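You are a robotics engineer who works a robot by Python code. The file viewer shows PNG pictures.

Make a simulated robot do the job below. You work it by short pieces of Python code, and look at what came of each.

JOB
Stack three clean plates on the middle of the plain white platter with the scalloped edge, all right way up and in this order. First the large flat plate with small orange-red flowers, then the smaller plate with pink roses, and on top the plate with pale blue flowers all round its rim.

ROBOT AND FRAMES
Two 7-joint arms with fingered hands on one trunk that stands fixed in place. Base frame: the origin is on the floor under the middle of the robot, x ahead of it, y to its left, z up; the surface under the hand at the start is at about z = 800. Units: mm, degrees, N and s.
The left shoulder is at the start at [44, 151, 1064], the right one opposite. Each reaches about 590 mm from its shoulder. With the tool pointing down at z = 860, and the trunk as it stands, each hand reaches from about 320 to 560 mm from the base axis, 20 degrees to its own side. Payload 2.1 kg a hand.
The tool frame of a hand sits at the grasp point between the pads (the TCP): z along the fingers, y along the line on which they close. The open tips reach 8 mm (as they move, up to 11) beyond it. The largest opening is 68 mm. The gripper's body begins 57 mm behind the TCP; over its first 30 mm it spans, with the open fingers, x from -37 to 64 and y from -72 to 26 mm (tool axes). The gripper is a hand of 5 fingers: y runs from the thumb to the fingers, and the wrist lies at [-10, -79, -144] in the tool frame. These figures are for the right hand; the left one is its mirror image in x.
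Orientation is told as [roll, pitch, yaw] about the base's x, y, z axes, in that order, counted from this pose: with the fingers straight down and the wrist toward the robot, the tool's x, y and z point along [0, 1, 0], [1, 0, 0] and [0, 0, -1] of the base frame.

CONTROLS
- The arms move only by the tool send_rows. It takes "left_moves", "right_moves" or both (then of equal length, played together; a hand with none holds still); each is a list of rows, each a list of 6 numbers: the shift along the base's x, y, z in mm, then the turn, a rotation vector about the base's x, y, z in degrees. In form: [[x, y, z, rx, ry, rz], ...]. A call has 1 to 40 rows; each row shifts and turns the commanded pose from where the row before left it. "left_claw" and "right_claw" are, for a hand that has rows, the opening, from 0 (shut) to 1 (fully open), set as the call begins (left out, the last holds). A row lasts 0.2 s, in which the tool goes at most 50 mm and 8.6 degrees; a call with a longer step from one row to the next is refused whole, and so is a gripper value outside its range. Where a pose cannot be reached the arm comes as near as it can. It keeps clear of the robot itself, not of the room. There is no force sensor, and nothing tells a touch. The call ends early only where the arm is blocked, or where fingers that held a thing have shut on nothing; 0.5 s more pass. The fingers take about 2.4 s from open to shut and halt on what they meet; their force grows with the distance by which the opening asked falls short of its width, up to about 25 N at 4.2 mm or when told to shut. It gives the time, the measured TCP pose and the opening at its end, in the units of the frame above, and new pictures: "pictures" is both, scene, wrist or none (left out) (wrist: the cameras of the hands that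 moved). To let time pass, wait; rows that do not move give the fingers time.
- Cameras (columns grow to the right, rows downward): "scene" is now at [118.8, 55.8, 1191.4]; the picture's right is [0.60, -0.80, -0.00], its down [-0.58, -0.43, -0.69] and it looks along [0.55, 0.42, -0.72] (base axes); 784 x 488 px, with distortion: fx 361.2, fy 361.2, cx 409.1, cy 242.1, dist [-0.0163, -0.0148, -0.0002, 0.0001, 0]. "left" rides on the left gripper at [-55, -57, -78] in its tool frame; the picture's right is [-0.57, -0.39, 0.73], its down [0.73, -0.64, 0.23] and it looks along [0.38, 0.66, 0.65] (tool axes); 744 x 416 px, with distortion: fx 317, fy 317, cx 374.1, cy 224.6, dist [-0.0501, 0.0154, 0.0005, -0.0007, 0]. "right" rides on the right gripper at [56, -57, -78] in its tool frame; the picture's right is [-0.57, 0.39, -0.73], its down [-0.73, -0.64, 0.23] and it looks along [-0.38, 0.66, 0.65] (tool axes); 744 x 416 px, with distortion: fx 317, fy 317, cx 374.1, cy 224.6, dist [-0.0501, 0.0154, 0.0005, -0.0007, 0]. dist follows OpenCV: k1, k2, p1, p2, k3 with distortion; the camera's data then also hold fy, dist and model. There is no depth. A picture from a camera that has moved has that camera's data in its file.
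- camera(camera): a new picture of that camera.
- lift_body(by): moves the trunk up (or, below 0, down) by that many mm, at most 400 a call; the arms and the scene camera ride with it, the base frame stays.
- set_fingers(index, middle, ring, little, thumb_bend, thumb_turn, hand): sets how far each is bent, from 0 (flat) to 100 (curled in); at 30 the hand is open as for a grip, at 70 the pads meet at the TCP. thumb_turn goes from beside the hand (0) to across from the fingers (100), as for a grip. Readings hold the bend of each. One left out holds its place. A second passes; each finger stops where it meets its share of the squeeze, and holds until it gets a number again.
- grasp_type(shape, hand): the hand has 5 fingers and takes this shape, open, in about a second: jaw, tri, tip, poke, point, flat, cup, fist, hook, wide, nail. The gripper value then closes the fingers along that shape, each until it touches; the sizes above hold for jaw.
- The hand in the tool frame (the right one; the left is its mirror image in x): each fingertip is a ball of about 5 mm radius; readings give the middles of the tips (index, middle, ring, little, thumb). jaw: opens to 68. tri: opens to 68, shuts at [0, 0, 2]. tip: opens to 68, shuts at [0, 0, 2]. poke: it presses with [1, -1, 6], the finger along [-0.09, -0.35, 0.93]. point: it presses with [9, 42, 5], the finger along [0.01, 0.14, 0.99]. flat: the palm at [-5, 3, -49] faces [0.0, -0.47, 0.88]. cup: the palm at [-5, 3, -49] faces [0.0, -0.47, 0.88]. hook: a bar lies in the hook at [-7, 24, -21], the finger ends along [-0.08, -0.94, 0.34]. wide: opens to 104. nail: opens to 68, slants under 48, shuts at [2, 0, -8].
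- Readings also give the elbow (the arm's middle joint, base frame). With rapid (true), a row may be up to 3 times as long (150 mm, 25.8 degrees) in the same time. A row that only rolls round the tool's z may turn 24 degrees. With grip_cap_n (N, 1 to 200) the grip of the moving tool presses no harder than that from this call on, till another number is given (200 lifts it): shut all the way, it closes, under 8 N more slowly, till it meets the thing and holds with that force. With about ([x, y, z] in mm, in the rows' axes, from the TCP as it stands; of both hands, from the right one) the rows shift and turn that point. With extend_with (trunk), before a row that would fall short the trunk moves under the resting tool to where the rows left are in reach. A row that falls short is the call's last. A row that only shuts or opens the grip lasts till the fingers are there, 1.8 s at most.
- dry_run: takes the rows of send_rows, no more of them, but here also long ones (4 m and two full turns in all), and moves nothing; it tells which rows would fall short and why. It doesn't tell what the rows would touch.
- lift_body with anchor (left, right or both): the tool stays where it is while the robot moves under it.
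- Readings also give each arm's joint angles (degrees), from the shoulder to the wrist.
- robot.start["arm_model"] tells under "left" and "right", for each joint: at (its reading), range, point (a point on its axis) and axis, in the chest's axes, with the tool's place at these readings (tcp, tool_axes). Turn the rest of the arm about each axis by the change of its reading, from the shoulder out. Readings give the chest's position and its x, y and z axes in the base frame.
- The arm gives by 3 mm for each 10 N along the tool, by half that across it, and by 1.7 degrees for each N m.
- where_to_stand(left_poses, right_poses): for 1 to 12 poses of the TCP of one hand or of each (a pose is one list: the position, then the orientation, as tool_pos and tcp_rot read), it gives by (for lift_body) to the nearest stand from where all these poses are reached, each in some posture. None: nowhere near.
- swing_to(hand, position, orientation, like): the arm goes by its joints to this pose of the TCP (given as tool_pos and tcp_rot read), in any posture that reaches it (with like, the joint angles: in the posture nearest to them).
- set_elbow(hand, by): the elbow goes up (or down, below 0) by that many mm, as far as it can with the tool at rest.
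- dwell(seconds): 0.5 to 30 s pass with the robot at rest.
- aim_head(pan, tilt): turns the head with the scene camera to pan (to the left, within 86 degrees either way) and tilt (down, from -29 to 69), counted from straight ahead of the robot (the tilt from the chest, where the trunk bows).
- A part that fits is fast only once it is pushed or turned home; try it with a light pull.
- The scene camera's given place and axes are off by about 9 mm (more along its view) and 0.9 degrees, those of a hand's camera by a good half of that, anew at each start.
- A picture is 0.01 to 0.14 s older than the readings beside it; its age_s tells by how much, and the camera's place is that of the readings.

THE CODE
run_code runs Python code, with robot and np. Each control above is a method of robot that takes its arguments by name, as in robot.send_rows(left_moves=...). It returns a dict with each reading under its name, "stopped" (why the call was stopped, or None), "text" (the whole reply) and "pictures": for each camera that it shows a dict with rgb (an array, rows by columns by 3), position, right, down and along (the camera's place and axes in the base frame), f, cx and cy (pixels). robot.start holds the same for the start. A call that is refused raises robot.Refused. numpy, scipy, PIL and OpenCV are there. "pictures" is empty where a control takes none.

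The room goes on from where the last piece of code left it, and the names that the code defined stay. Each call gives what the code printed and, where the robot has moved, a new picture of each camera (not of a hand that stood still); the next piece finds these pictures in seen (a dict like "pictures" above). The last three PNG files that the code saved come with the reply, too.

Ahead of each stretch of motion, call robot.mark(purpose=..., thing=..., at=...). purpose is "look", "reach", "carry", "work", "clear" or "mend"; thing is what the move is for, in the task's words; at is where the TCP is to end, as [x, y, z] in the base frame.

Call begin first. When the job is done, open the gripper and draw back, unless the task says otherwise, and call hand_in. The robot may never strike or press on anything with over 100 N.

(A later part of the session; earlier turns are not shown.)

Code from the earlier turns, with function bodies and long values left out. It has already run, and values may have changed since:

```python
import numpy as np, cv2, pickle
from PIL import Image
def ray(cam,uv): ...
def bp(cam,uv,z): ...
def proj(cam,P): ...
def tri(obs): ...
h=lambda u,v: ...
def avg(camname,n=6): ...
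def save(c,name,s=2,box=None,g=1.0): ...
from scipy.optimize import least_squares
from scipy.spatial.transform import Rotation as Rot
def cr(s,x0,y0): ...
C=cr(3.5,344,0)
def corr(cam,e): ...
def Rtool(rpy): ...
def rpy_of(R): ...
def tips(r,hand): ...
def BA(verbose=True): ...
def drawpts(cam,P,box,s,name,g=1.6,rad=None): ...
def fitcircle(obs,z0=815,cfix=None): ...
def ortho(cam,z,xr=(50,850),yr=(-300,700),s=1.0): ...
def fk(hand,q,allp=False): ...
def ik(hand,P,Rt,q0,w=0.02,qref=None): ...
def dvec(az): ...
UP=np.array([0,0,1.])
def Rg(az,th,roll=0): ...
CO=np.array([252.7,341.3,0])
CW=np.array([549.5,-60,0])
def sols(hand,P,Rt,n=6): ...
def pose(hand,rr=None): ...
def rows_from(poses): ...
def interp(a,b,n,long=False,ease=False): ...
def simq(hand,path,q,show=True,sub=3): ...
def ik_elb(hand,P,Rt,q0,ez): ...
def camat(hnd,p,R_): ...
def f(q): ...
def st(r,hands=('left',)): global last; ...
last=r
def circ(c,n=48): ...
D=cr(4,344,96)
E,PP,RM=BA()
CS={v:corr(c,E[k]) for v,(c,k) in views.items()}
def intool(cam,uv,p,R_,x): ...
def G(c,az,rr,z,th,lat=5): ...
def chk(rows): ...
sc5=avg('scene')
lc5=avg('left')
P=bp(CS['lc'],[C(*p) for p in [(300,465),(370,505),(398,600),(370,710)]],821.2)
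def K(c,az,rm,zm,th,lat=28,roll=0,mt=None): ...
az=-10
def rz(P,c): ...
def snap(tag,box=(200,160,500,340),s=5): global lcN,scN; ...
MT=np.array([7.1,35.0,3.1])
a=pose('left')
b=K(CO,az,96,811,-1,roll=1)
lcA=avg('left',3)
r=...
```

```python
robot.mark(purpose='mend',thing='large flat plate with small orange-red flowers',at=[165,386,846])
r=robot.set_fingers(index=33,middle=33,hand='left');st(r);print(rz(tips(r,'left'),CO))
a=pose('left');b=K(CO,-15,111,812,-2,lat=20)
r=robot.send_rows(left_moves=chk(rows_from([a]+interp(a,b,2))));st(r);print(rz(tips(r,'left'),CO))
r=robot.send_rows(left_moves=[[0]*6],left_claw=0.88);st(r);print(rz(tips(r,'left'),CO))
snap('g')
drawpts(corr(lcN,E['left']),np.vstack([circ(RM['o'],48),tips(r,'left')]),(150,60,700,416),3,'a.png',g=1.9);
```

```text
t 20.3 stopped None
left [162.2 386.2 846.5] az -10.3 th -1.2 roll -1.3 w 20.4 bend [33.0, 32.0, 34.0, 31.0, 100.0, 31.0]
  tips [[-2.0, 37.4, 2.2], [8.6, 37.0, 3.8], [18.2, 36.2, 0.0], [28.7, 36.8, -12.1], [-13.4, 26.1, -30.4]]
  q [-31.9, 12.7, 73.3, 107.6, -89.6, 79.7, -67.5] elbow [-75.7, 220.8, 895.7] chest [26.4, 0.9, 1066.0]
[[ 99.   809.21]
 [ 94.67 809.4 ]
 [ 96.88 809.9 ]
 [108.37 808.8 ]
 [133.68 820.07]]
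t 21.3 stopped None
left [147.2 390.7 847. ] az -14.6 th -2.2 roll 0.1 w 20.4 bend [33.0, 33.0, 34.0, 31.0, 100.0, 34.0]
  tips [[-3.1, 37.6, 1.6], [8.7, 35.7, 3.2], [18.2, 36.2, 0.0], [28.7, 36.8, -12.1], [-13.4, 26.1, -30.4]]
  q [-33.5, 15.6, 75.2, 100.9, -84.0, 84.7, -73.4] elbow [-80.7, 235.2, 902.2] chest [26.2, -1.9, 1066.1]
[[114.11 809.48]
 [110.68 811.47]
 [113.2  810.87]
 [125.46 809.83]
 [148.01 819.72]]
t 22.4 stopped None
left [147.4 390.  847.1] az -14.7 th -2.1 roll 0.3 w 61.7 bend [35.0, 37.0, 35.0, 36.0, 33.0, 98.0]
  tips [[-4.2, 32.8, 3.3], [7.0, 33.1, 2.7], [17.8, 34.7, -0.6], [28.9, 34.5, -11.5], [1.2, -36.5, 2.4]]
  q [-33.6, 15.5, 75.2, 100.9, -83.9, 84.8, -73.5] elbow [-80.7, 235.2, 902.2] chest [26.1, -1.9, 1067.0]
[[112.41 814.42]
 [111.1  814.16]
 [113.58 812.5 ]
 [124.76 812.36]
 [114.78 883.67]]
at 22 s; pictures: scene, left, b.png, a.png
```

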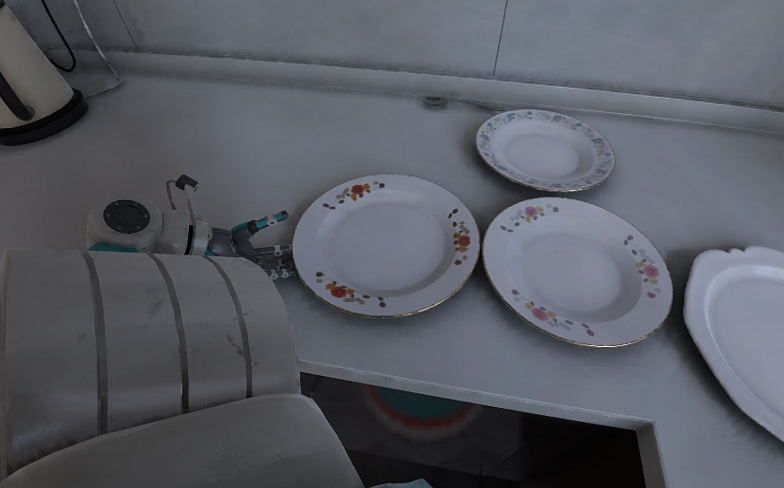

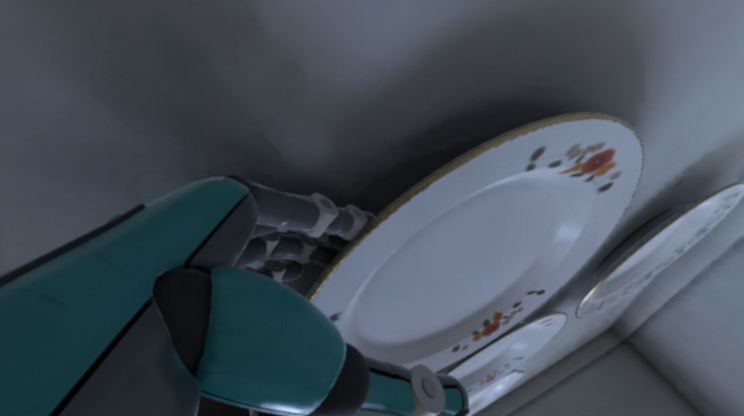

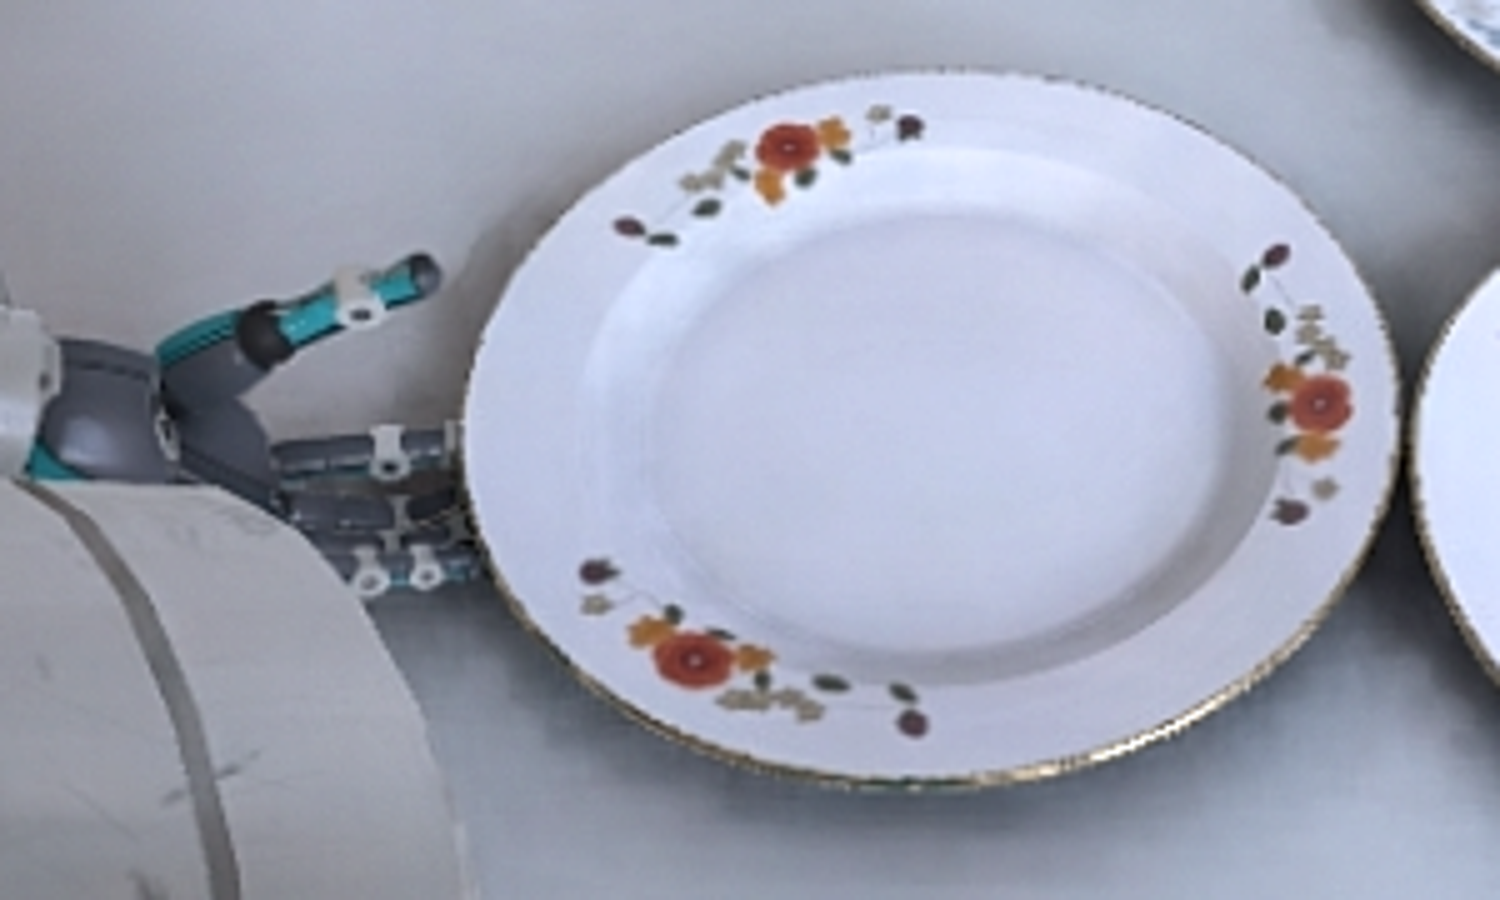

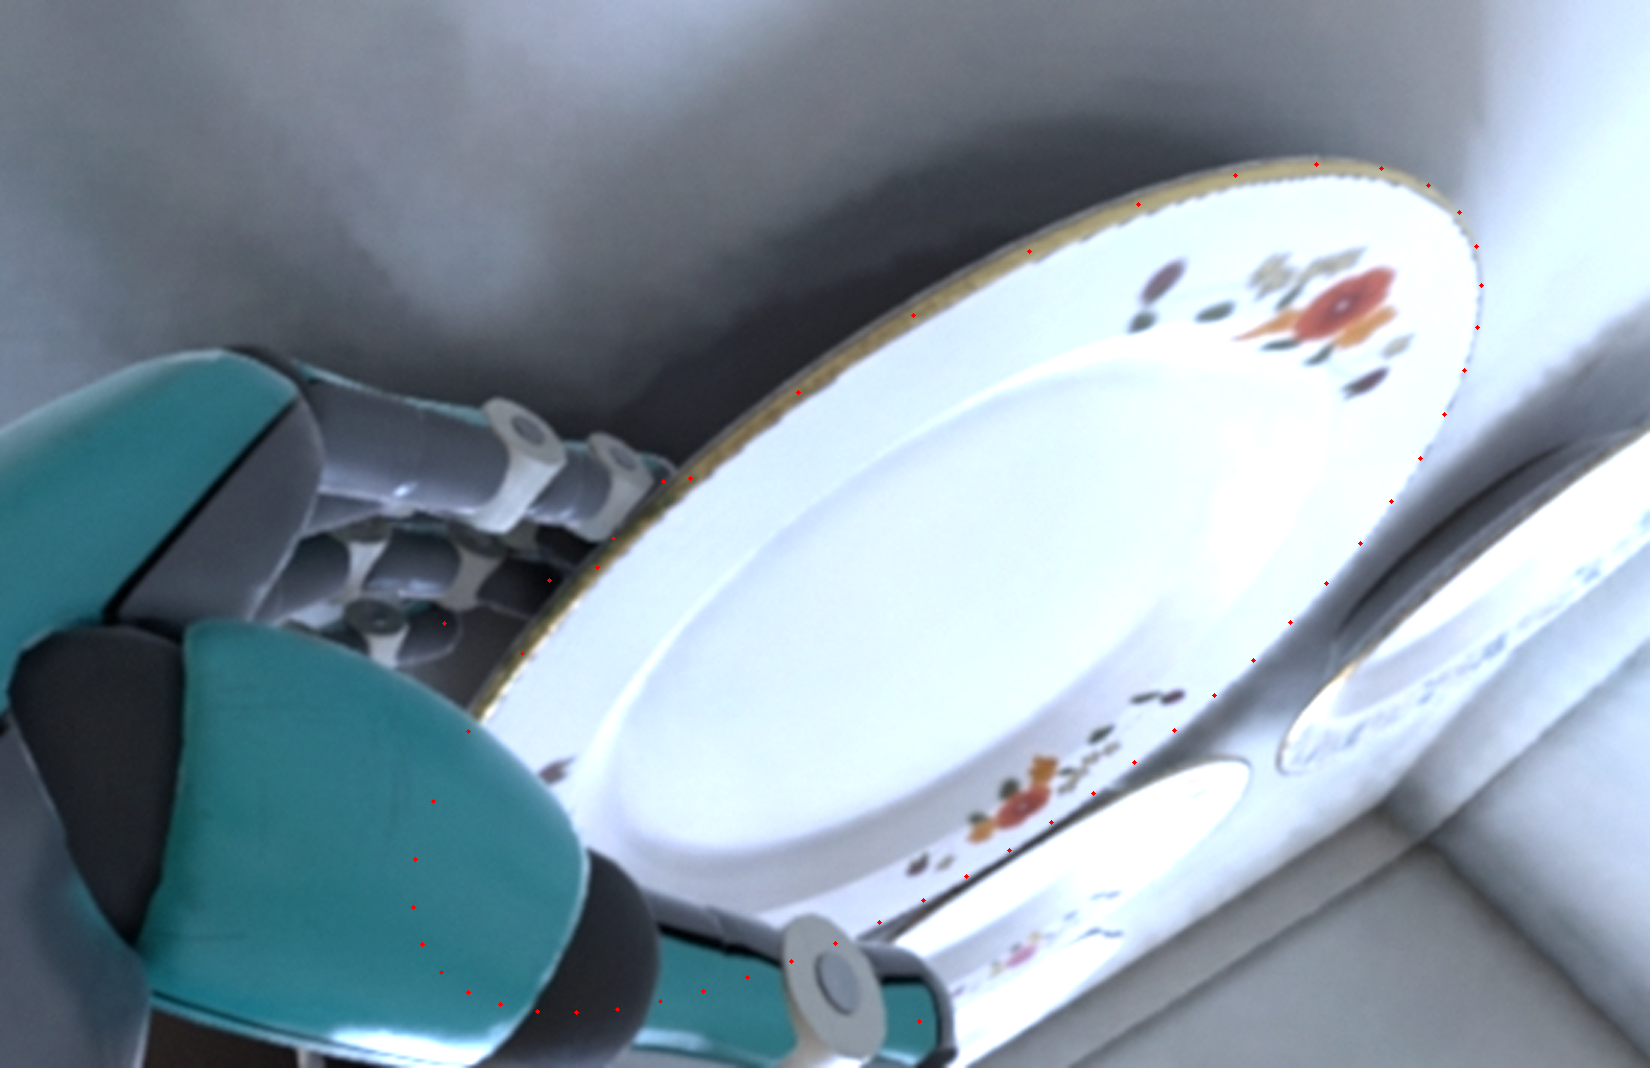

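```python
from scipy.ndimage import map_coordinates,gaussian_filter,grey_closing
def feat(rgb,k):
    b=gaussian_filter(rgb[...,1:].astype(float).mean(2),0.5);bg=grey_closing(b,size=(k,k))
    return 1-b/np.maximum(bg,1)
def mkmodel(cam,c,r0,r1,z0,slope):
    rr,tt=np.meshgrid(np.arange(r0,r1,1.0),np.radians(np.arange(0,360,0.6)))
    X=np.stack([rr*np.cos(tt),rr*np.sin(tt),z0-800+(rr-r0)*slope],-1)
    uv=proj(cam,X.reshape(-1,3)+[c[0],c[1],800])
    T=map_coordinates(cam['rgb'][...,1:].astype(float).mean(2),[uv[:,1],uv[:,0]],order=1).reshape(rr.shape)
    return X,normT(T)
from scipy.ndimage import uniform_filter1d
def normT(T):
    bg=uniform_filter1d(np.percentile(T,90,axis=1),15,mode='wrap')[:,None];return np.clip(1-T/bg,-.1,1)
MOD={'o':mkmodel(CS['sc3'],RM['o'],94,117,820.2,0.235),'p':mkmodel(CS['sc'],RM['p'],83,108,821.3,0.26),'b':mkmodel(CS['sc2'],RM['b'],83,110,820.3,0.26)}
def fitplate(key,cams,p0,R0_,sig=(7,4,2,1)):
    X,T=MOD[key];Xf=X.reshape(-1,3);ims=[c['rgb'][...,1:].astype(float).mean(2) for c in cams]
    x=np.zeros(6)
    for sg in sig:
        Ts=gaussian_filter(T,sg,mode=('wrap','nearest'))
        def f(x):
            P=Xf@(Rot.from_rotvec(x[3:]/100).as_matrix()@R0_).T+p0+x[:3];out=[]
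            for c,im in zip(cams,ims):
                uv=proj(c,P);V=normT(map_coordinates(im,[uv[:,1],uv[:,0]],order=1,mode='nearest').reshape(T.shape))
                out.append((gaussian_filter(V,sg,mode=('wrap','nearest'))-Ts)[::2,::2].ravel())
            return np.concatenate(out+[x*0.002])
        def jac(x): return np.stack([(f(x+e*.3)-f(x-e*.3))/.6 for e in np.eye(6)],1)
        x=least_squares(f,x,jac,loss='cauchy',f_scale=0.08,max_nfev=15).x
    return p0+x[:3],Rot.from_rotvec(x[3:]/100).as_matrix()@R0_
def showplate(key,pp,cam,box,s,name):
    P=circ([0,0,RM[key][2]-800,RM[key][3]],36)
    Q=[PP[n]-[*RM[key][:2],800] for n in PP if n[0]==key]
    return drawpts(cam,np.vstack([P,Q])@pp[1].T+pp[0],box,s,name,g=1.7)
def rep(pp,az):
    n=pp[1][:,2];print('plate foot centre',pp[0],'far-down tilt %.1f  left-down tilt %.1f'%(np.degrees(np.arcsin(n@dvec(az))),np.degrees(np.arcsin(n@dvec(az+90)))))
    L=(tips(last,'left')-pp[0])@pp[1];print(' tips r,z',np.stack([np.hypot(L[:,0],L[:,1]),L[:,2]],1).round(1).tolist())
po=fitplate('o',[corr(scN,E['scene']),corr(lcN,E['left'])],np.array([*RM['o'][:2],800]),np.eye(3));rep(po,-20)
CO=np.array([*po[0][:2],0]);az=-20
MT=np.array([7.0,33.1,2.7])
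robot.mark(purpose='reach',thing='large flat plate with small orange-red flowers',at=[165,386,845])
a=pose('left');b=K(CO,az,94,811.5,-3,lat=10)
r=robot.send_rows(left_moves=chk(rows_from([a]+interp(a,b,3))));st(r);print(rz(tips(r,'left'),CO))
r=robot.send_rows(left_moves=[[*(dvec(az)*0.25-UP*0.15),0,0,0]]*12,left_claw=0);st(r);print(rz(tips(r,'left'),CO))
snap('g')
```

```text
plate foot centre [253.76 341.42 799.25] far-down tilt -0.2  left-down tilt -0.1
 tips r,z [[113.2, 15.6], [112.0, 15.3], [114.5, 13.7], [125.7, 13.6], [115.4, 84.8]]
t 23.5 stopped None
left [159.4 385.6 846.5] az -20.0 th -1.7 roll -0.1 w 58.4 bend [35.0, 36.0, 35.0, 36.0, 33.0, 98.0]
  tips [[-3.6, 36.4, 0.3], [7.4, 32.8, 3.6], [17.8, 34.7, -0.6], [27.7, 35.3, -10.9], [0.2, -35.1, 2.2]]
  q [-32.3, 19.6, 72.1, 98.5, -84.0, 86.1, -75.2] elbow [-75.5, 246.6, 905.2] chest [22.3, -0.4, 1066.9]
[[103.21 810.13]
 [ 99.23 813.81]
 [103.7  811.76]
 [115.11 810.84]
 [103.01 881.65]]
t 29.6 stopped None
left [163.4 383.8 843.2] az -20.1 th -1.9 roll -0.5 w 10.5 bend [48.0, 48.0, 49.0, 35.0, 70.0, 99.0]
  tips [[-3.7, 23.2, 3.1], [9.0, 22.8, 3.2], [17.6, 23.1, -0.6], [27.7, 35.3, -10.9], [-3.2, 13.4, -3.7]]
  q [-31.6, 19.1, 71.3, 98.8, -84.6, 85.4, -75.6] elbow [-73.0, 246.3, 902.8] chest [24.5, -0.7, 1066.7]
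[[ 96.37 820.15]
 [ 95.45 820.45]
 [ 99.61 819.95]
 [110.7  807.33]
 [103.37 829.71]]
at 30 s; pictures: scene, left, a.png, b.png
```

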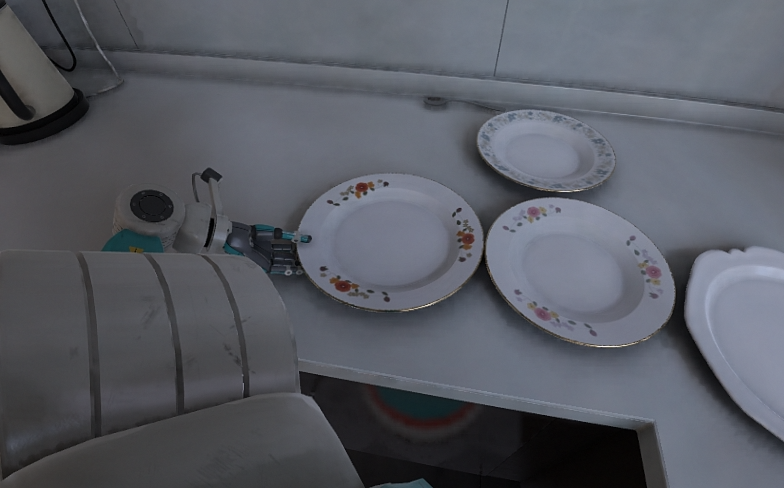

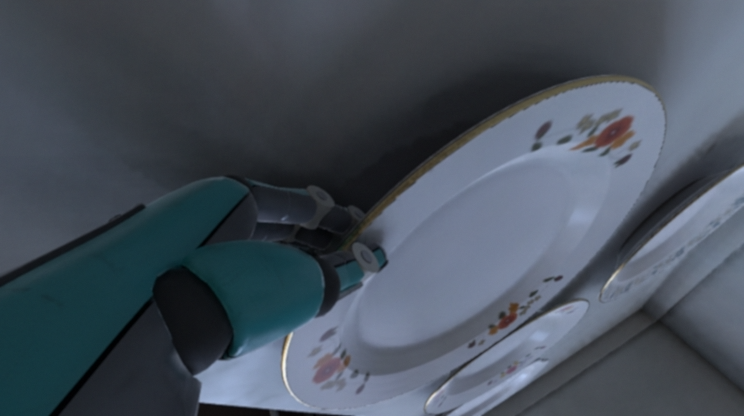

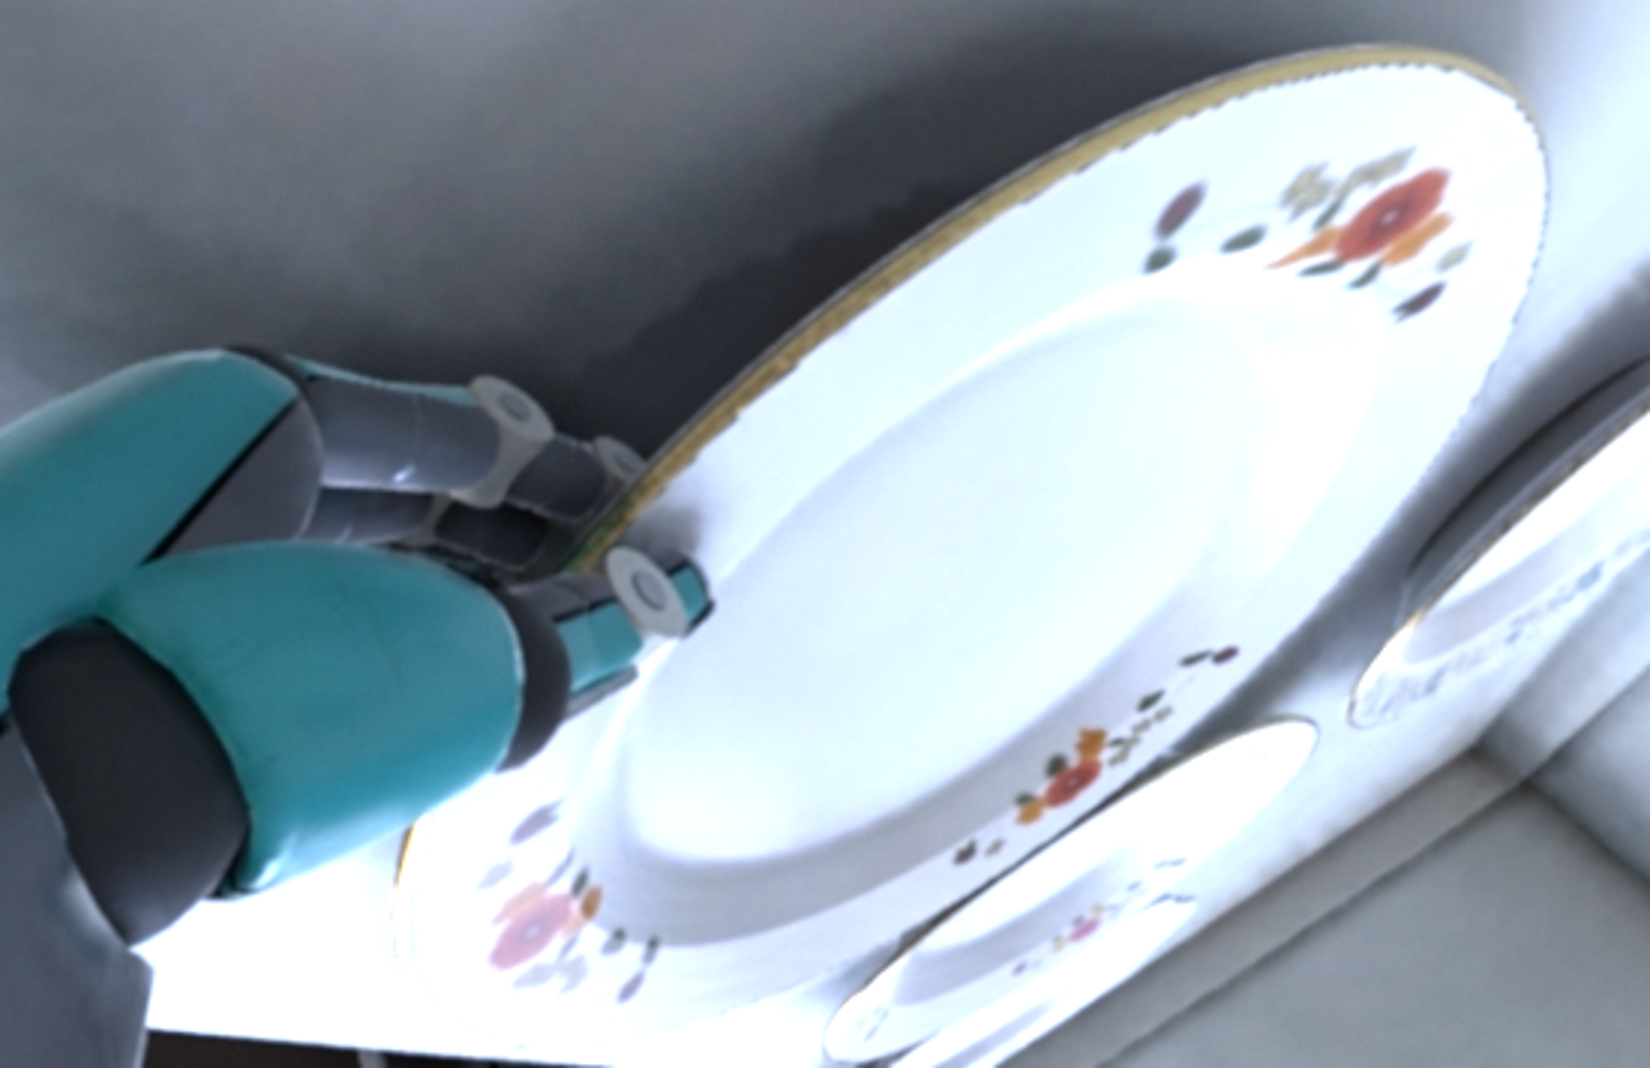

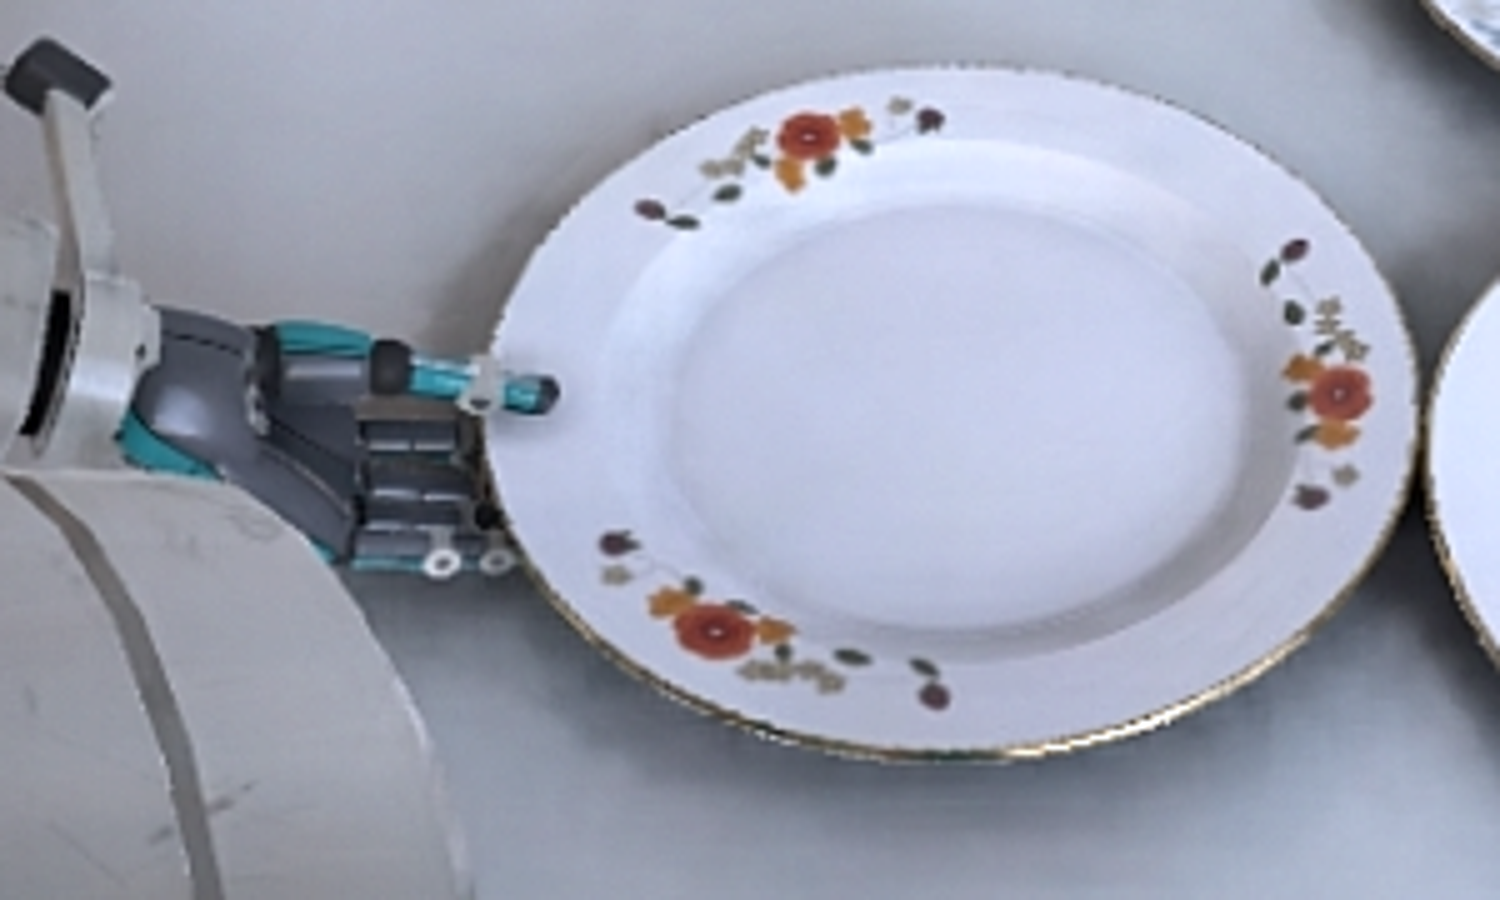

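```python
po=fitplate('o',[corr(scN,E['scene']),corr(lcN,E['left'])],po[0]+[4,-1,2],po[1]);rep(po,-20)
ppk=fitplate('p',[corr(scN,E['scene'])],np.array([*RM['p'][:2],800]),np.eye(3));print(ppk[0])
showplate('o',po,corr(lcN,E['left']),(150,60,700,416),3,'a.png');
def inhand(pp):
    p,R_=pose('left');return R_.T@(pp[0]-p),R_.T@pp[1]
def fromhand(ih):
    p,R_=pose('left');return p+R_@ih[0],R_@ih[1]
ih=inhand(po);print(ih[0],ih[1][:,2])
```

```text
plate foot centre [258.17 341.31 802.62] far-down tilt 1.6  left-down tilt 1.2
 tips r,z [[100.8, 15.0], [100.1, 15.1], [104.4, 14.3], [115.2, 1.2], [108.0, 24.4]]
[421.27 168.43 800.15]
[  7.68  44.01 102.17] [-0.03 -1.    0.06]
at 30 s; pictures: a.png
```

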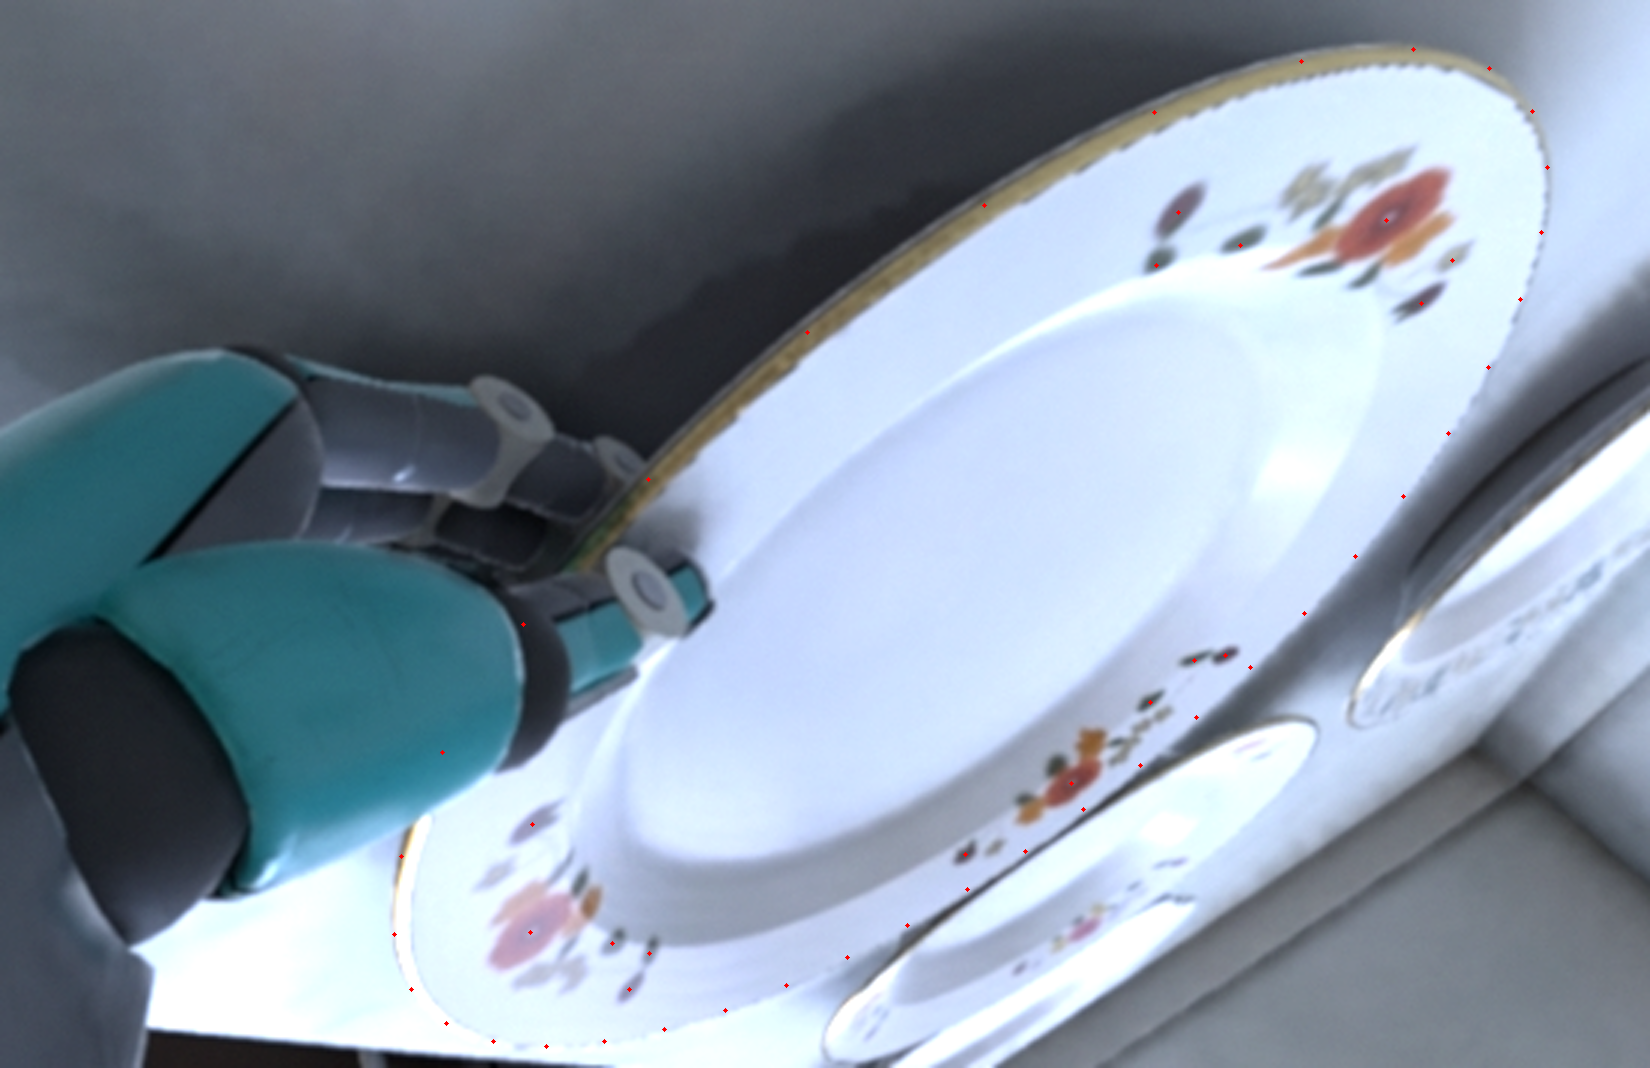

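```python
robot.mark(purpose='carry',thing='large flat plate with small orange-red flowers',at=[460,-10,850])
def look(key,ih,az,extra=()):
    global scN,lcN
    scN=avg('scene',3);lcN=avg('left',3)
    pp=fitplate(key,[corr(scN,E['scene'])],*fromhand(ih),sig=(10,6,3))
    pp=fitplate(key,[corr(scN,E['scene']),corr(lcN,E['left'])],*pp);rep(pp,az)
    ih=inhand(pp);print(' in hand',ih[0],np.degrees(np.arcsin(ih[1][:,2][[0,2]])))
    showplate(key,pp,corr(lcN,E['left']),(150,0,744,416),2.5,'a.png')
    u=proj(corr(scN,E['scene']),pp[0])[0].astype(int);x0=int(np.clip(u[0]-190,0,784-340));y0=int(np.clip(u[1]-110,0,488-220))
    showplate(key,pp,corr(scN,E['scene']),(x0,y0,x0+340,y0+220),4,'b.png')
    return pp,ih
a=pose('left');b=(a[0]+UP*14+dvec(150)*8,Rg(az,-6))
r=robot.send_rows(left_moves=chk(rows_from([a]+interp(a,b,4))));st(r)
po,ih=look('o',ih,az)
```

```text
t 30.9 stopped None
left [158.3 386.9 854.8] az -19.8 th -6.7 roll 0.5 w 12.4 bend [46.0, 47.0, 49.0, 35.0, 70.0, 98.0]
  tips [[-4.8, 24.8, 3.2], [7.2, 25.3, 2.7], [17.6, 23.1, -0.6], [27.7, 35.3, -10.9], [-4.0, 13.8, -2.8]]
  q [-31.5, 19.0, 74.0, 96.5, -79.4, 87.7, -77.0] elbow [-73.5, 245.4, 905.2] chest [26.9, 0.5, 1065.2]
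plate foot centre [276.47 356.1  795.5 ] far-down tilt -9.2  left-down tilt -4.9
 tips r,z [[108.4, 53.5], [109.8, 54.2], [114.7, 57.5], [127.9, 46.7], [113.9, 64.8]]
 in hand [-11.66  72.94 113.9 ] [ 5.35 -2.58]
at 31 s; pictures: scene, left, a.png, b.png
```

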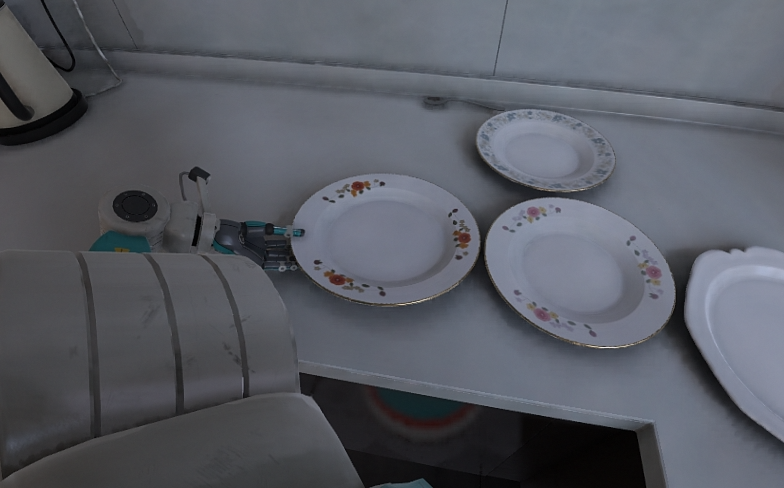

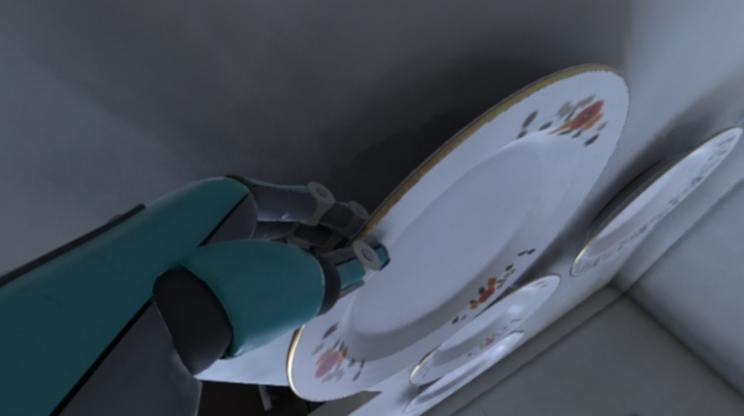

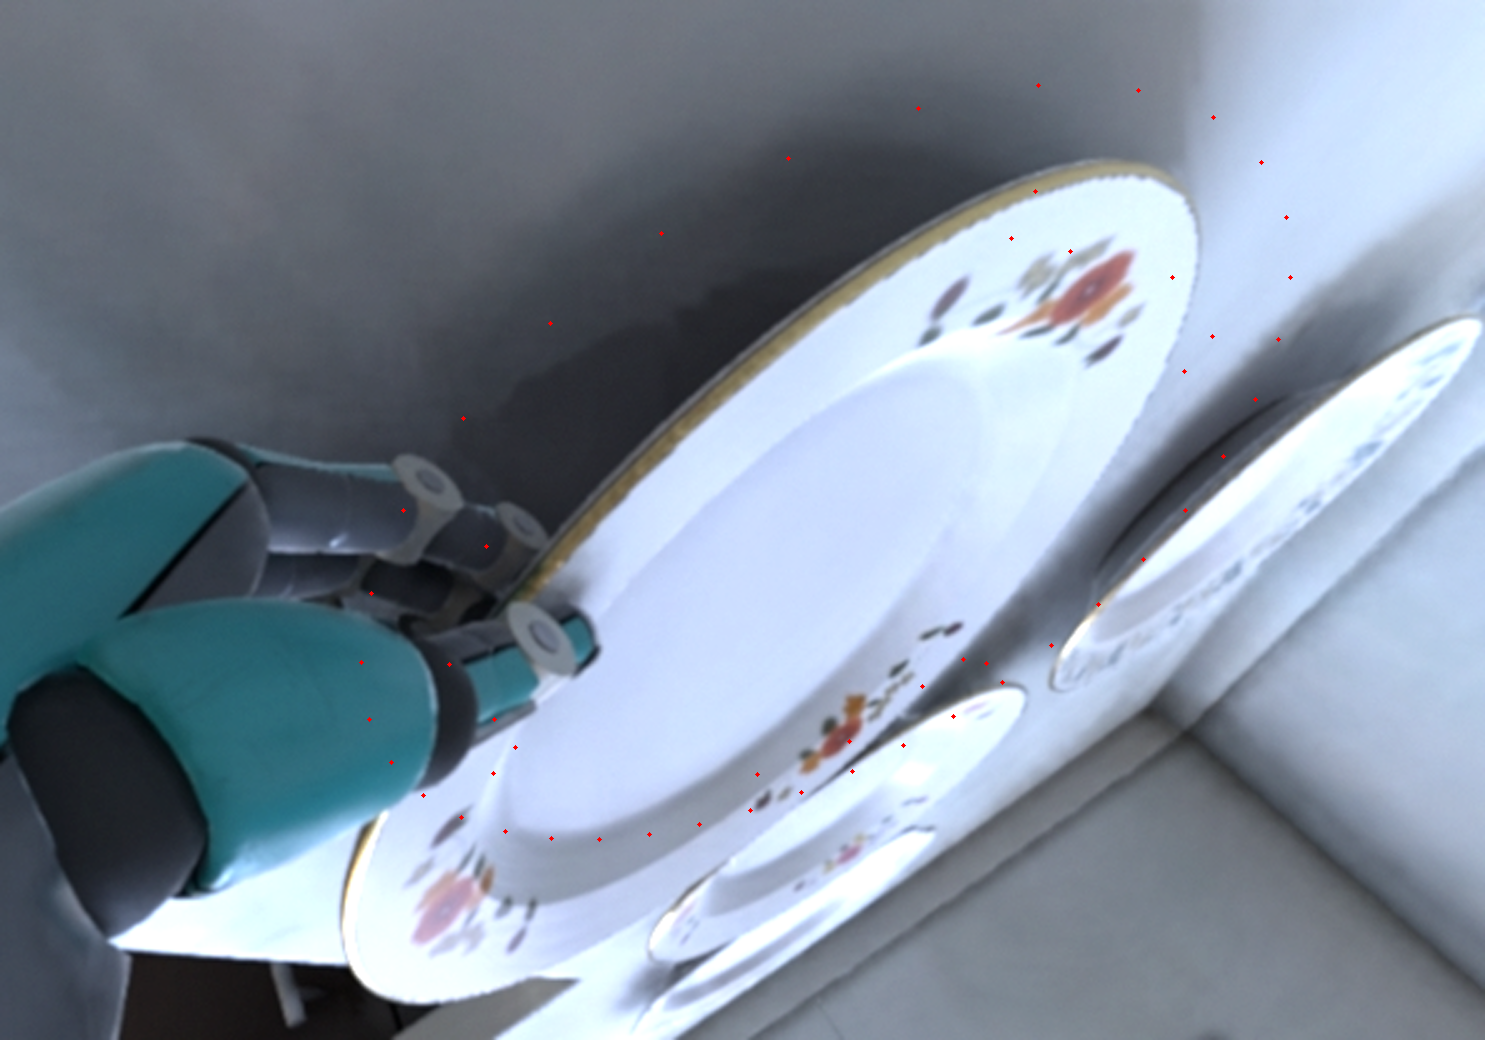

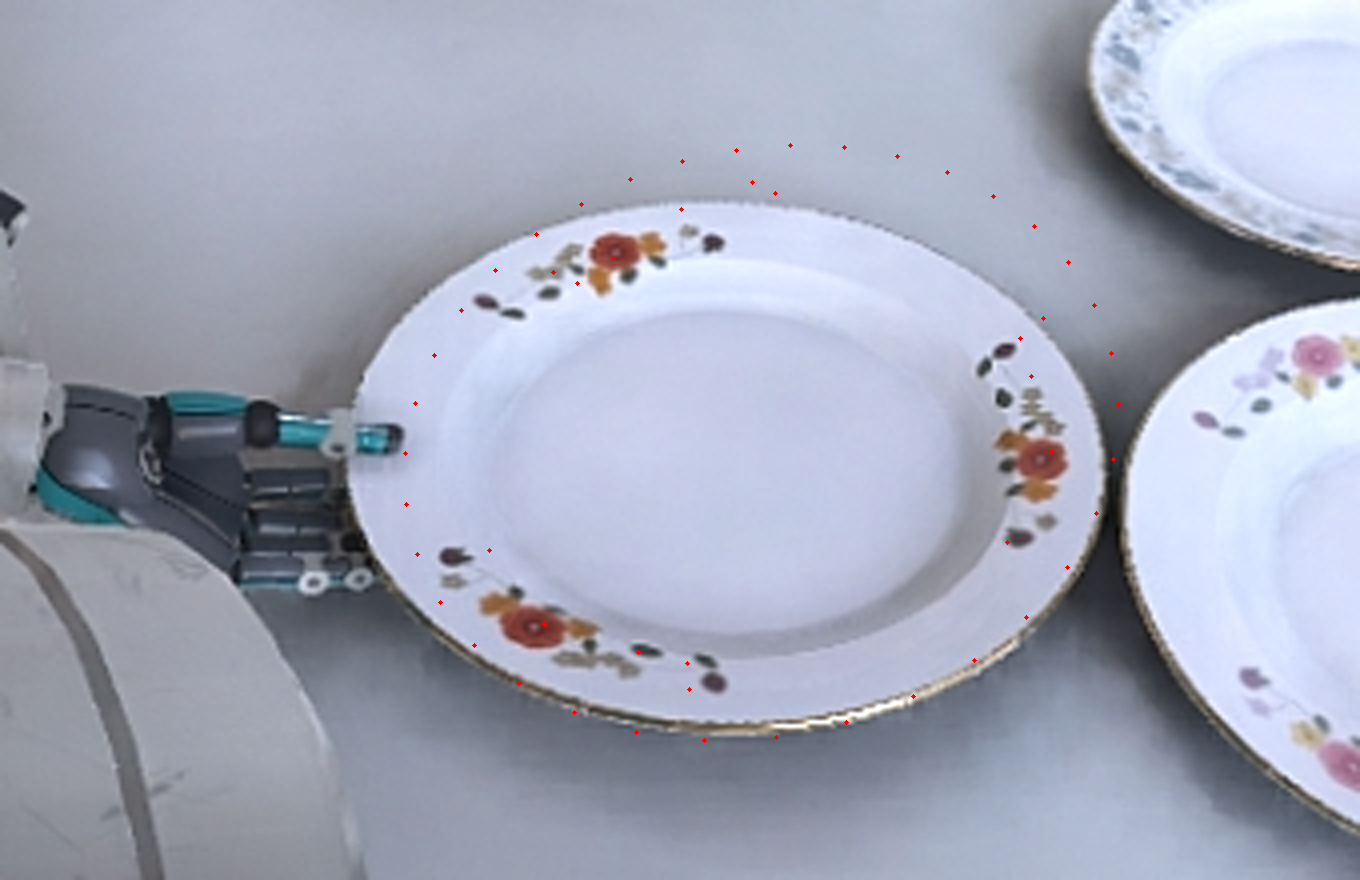

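```python
def flowers(cam,key):
    im=gaussian_filter(cam['rgb'].astype(float),(0.7,0.7,0));R_,G_,B_=im[...,0],im[...,1],im[...,2]
    m=((R_>1.35*G_)&(B_>0.62*G_)&(R_>40)) if key=='o' else ((R_>1.2*G_)&(B_>1.1*G_)&(R_>50))
    n,lab,stt,cen=cv2.connectedComponentsWithStats(m.astype(np.uint8))
    return [(cen[i],stt[i,4]) for i in range(1,n) if stt[i,4]>12]
def initplate(key,cams,p0,R0_):
    Q=np.array([PP[key+k]-[*RM[key][:2],800] for k in 'ABC']);obs=[]
    for c in cams:
        fl=flowers(c,key)
        for q,uv in zip(Q,proj(c,Q@R0_.T+p0)):
            cand=[(a_,u) for u,a_ in fl if np.linalg.norm(u-uv)<45]
            if cand: obs.append((c,q,max(cand,key=lambda t:t[0])[1]))
    def f(x):
        R_=Rot.from_rotvec(x[3:]/100).as_matrix()@R0_
        return np.concatenate([proj(c,R_@q+p0+x[:3])[0]-u for c,q,u in obs]+[x*0.03])
    x=least_squares(f,np.zeros(6),loss='soft_l1').x
    return p0+x[:3],Rot.from_rotvec(x[3:]/100).as_matrix()@R0_
def look(key,ih,az,right=False,guess=None):
    global scN,lcN,rcN
    scN=avg('scene',3);lcN=avg('left',3);cams=[corr(scN,E['scene']),corr(lcN,E['left'])]
    pp=initplate(key,cams,*(guess or fromhand(ih)))
    pp=fitplate(key,cams,*pp,sig=(3,1.5));rep(pp,az)
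    ih=inhand(pp);print(' in hand',ih[0],np.degrees(np.arcsin(ih[1][:,2][[0,2]])),'lowest foot z',(circ([0,0,0,72 if key=='o' else 58])@pp[1].T+pp[0])[:,2].min().round(1))
    showplate(key,pp,cams[1],(150,0,744,416),2,'a.png')
    u=proj(cams[0],pp[0])[0].astype(int);x0=int(np.clip(u[0]-190,0,784-340));y0=int(np.clip(u[1]-110,0,488-220))
    showplate(key,pp,cams[0],(x0,y0,x0+340,y0+220),3,'b.png')
    if right:
        rcN=avg('right',3);im=showplate(key,pp,corr(rcN,E['right']),(60,0,360,416),3.5,None);Image.fromarray(np.rot90(im,-1)).save('c.png')
    return pp,ih
po,ih=look('o',None,az,guess=(np.array([253,343,808.]),np.eye(3)))
```

```text
plate foot centre [254.02 343.14 808.61] far-down tilt 4.8  left-down tilt 3.8
 tips r,z [[101.1, 14.4], [100.7, 13.2], [104.9, 14.1], [113.7, -0.5], [108.9, 24.0]]
 in hand [ 8.27 58.16 98.79] [-3.3  11.44] lowest foot z 800.9
at 31 s; pictures: a.png, b.png
```

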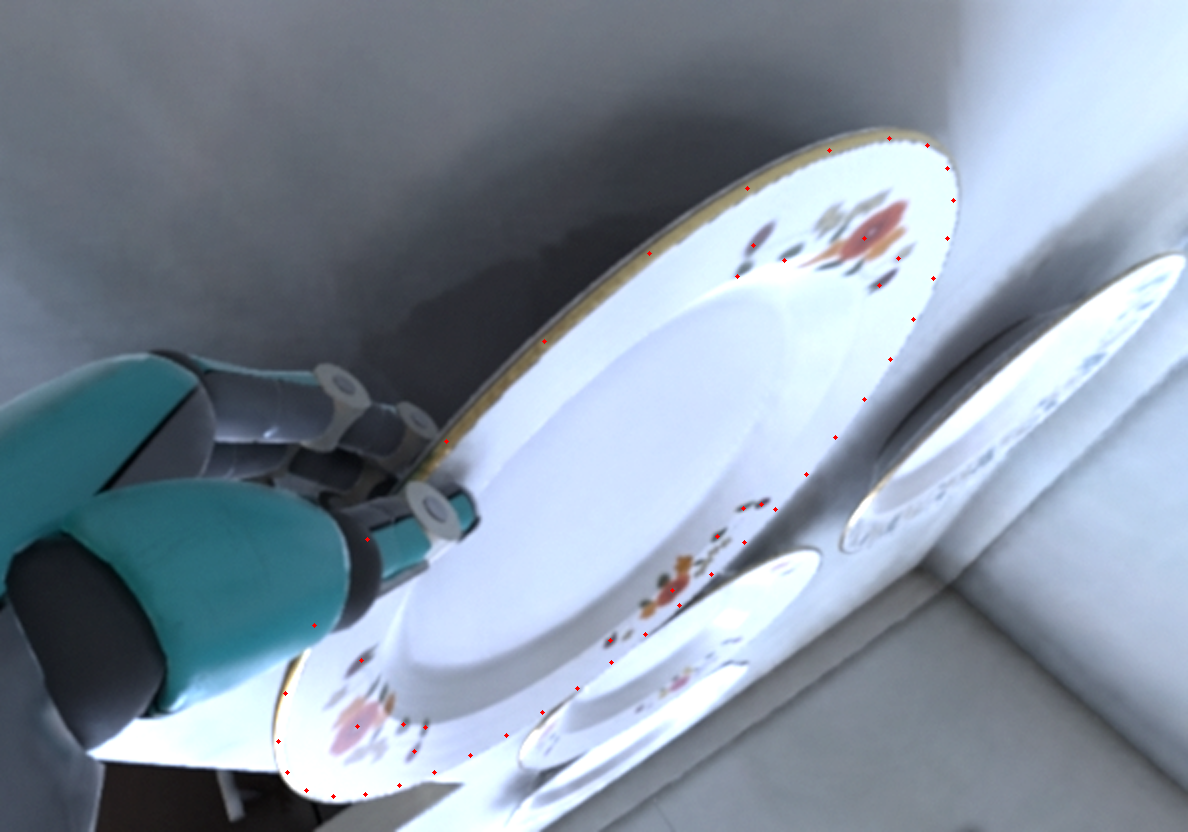

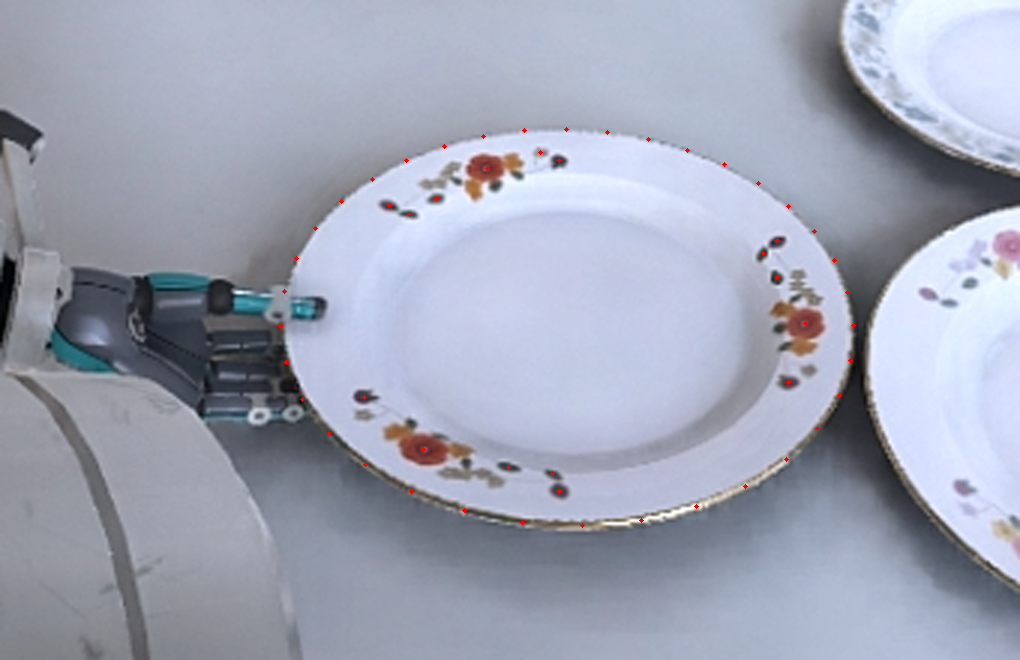

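```python
def about(a,pt_tool,Rnew,shift=np.zeros(3)):
    w=a[0]+a[1]@pt_tool+shift;return (w-Rnew@pt_tool,Rnew)
a=pose('left');b=about(a,np.array([3,20,0.]),Rg(az,-18),UP*4+dvec(150)*5)
L=chk(rows_from([a]+interp(a,b,4)));print(robot.dry_run(left_moves=L)['text'])
r=robot.send_rows(left_moves=L);st(r)
po,ih=look('o',ih,az,guess=po)
```

```text
every row is in reach
left fingertips at the last pose, as now bent (base frame): [[163.0, 391.0, 836.0], [159.0, 380.0, 836.0], [152.0, 371.0, 837.0], [142.0, 364.0, 822.0], [154.0, 394.0, 846.0]]
t 32.1 stopped None
left [150.1 390.8 858.5] az -19.9 th -18.4 roll -0.1 w 14.0 bend [44.0, 46.0, 52.0, 35.0, 72.0, 97.0]
  tips [[-2.6, 27.9, 3.3], [7.2, 25.3, 2.7], [17.8, 19.9, 0.8], [27.7, 35.3, -10.9], [-5.3, 12.8, -3.3]]
  q [-27.6, 17.9, 75.8, 87.1, -71.5, 91.1, -86.1] elbow [-62.4, 240.1, 895.5] chest [26.8, 0.7, 1065.2]
plate foot centre [251.49 347.1  819.38] far-down tilt 1.0  left-down tilt 14.3
 tips r,z [[98.7, 13.7], [100.0, 13.4], [104.7, 15.1], [111.3, -5.2], [109.9, 26.0]]
 in hand [ 6.64 71.9  92.23] [-14.33  18.88] lowest foot z 801.6
at 32 s; pictures: scene, left, a.png, b.png
```

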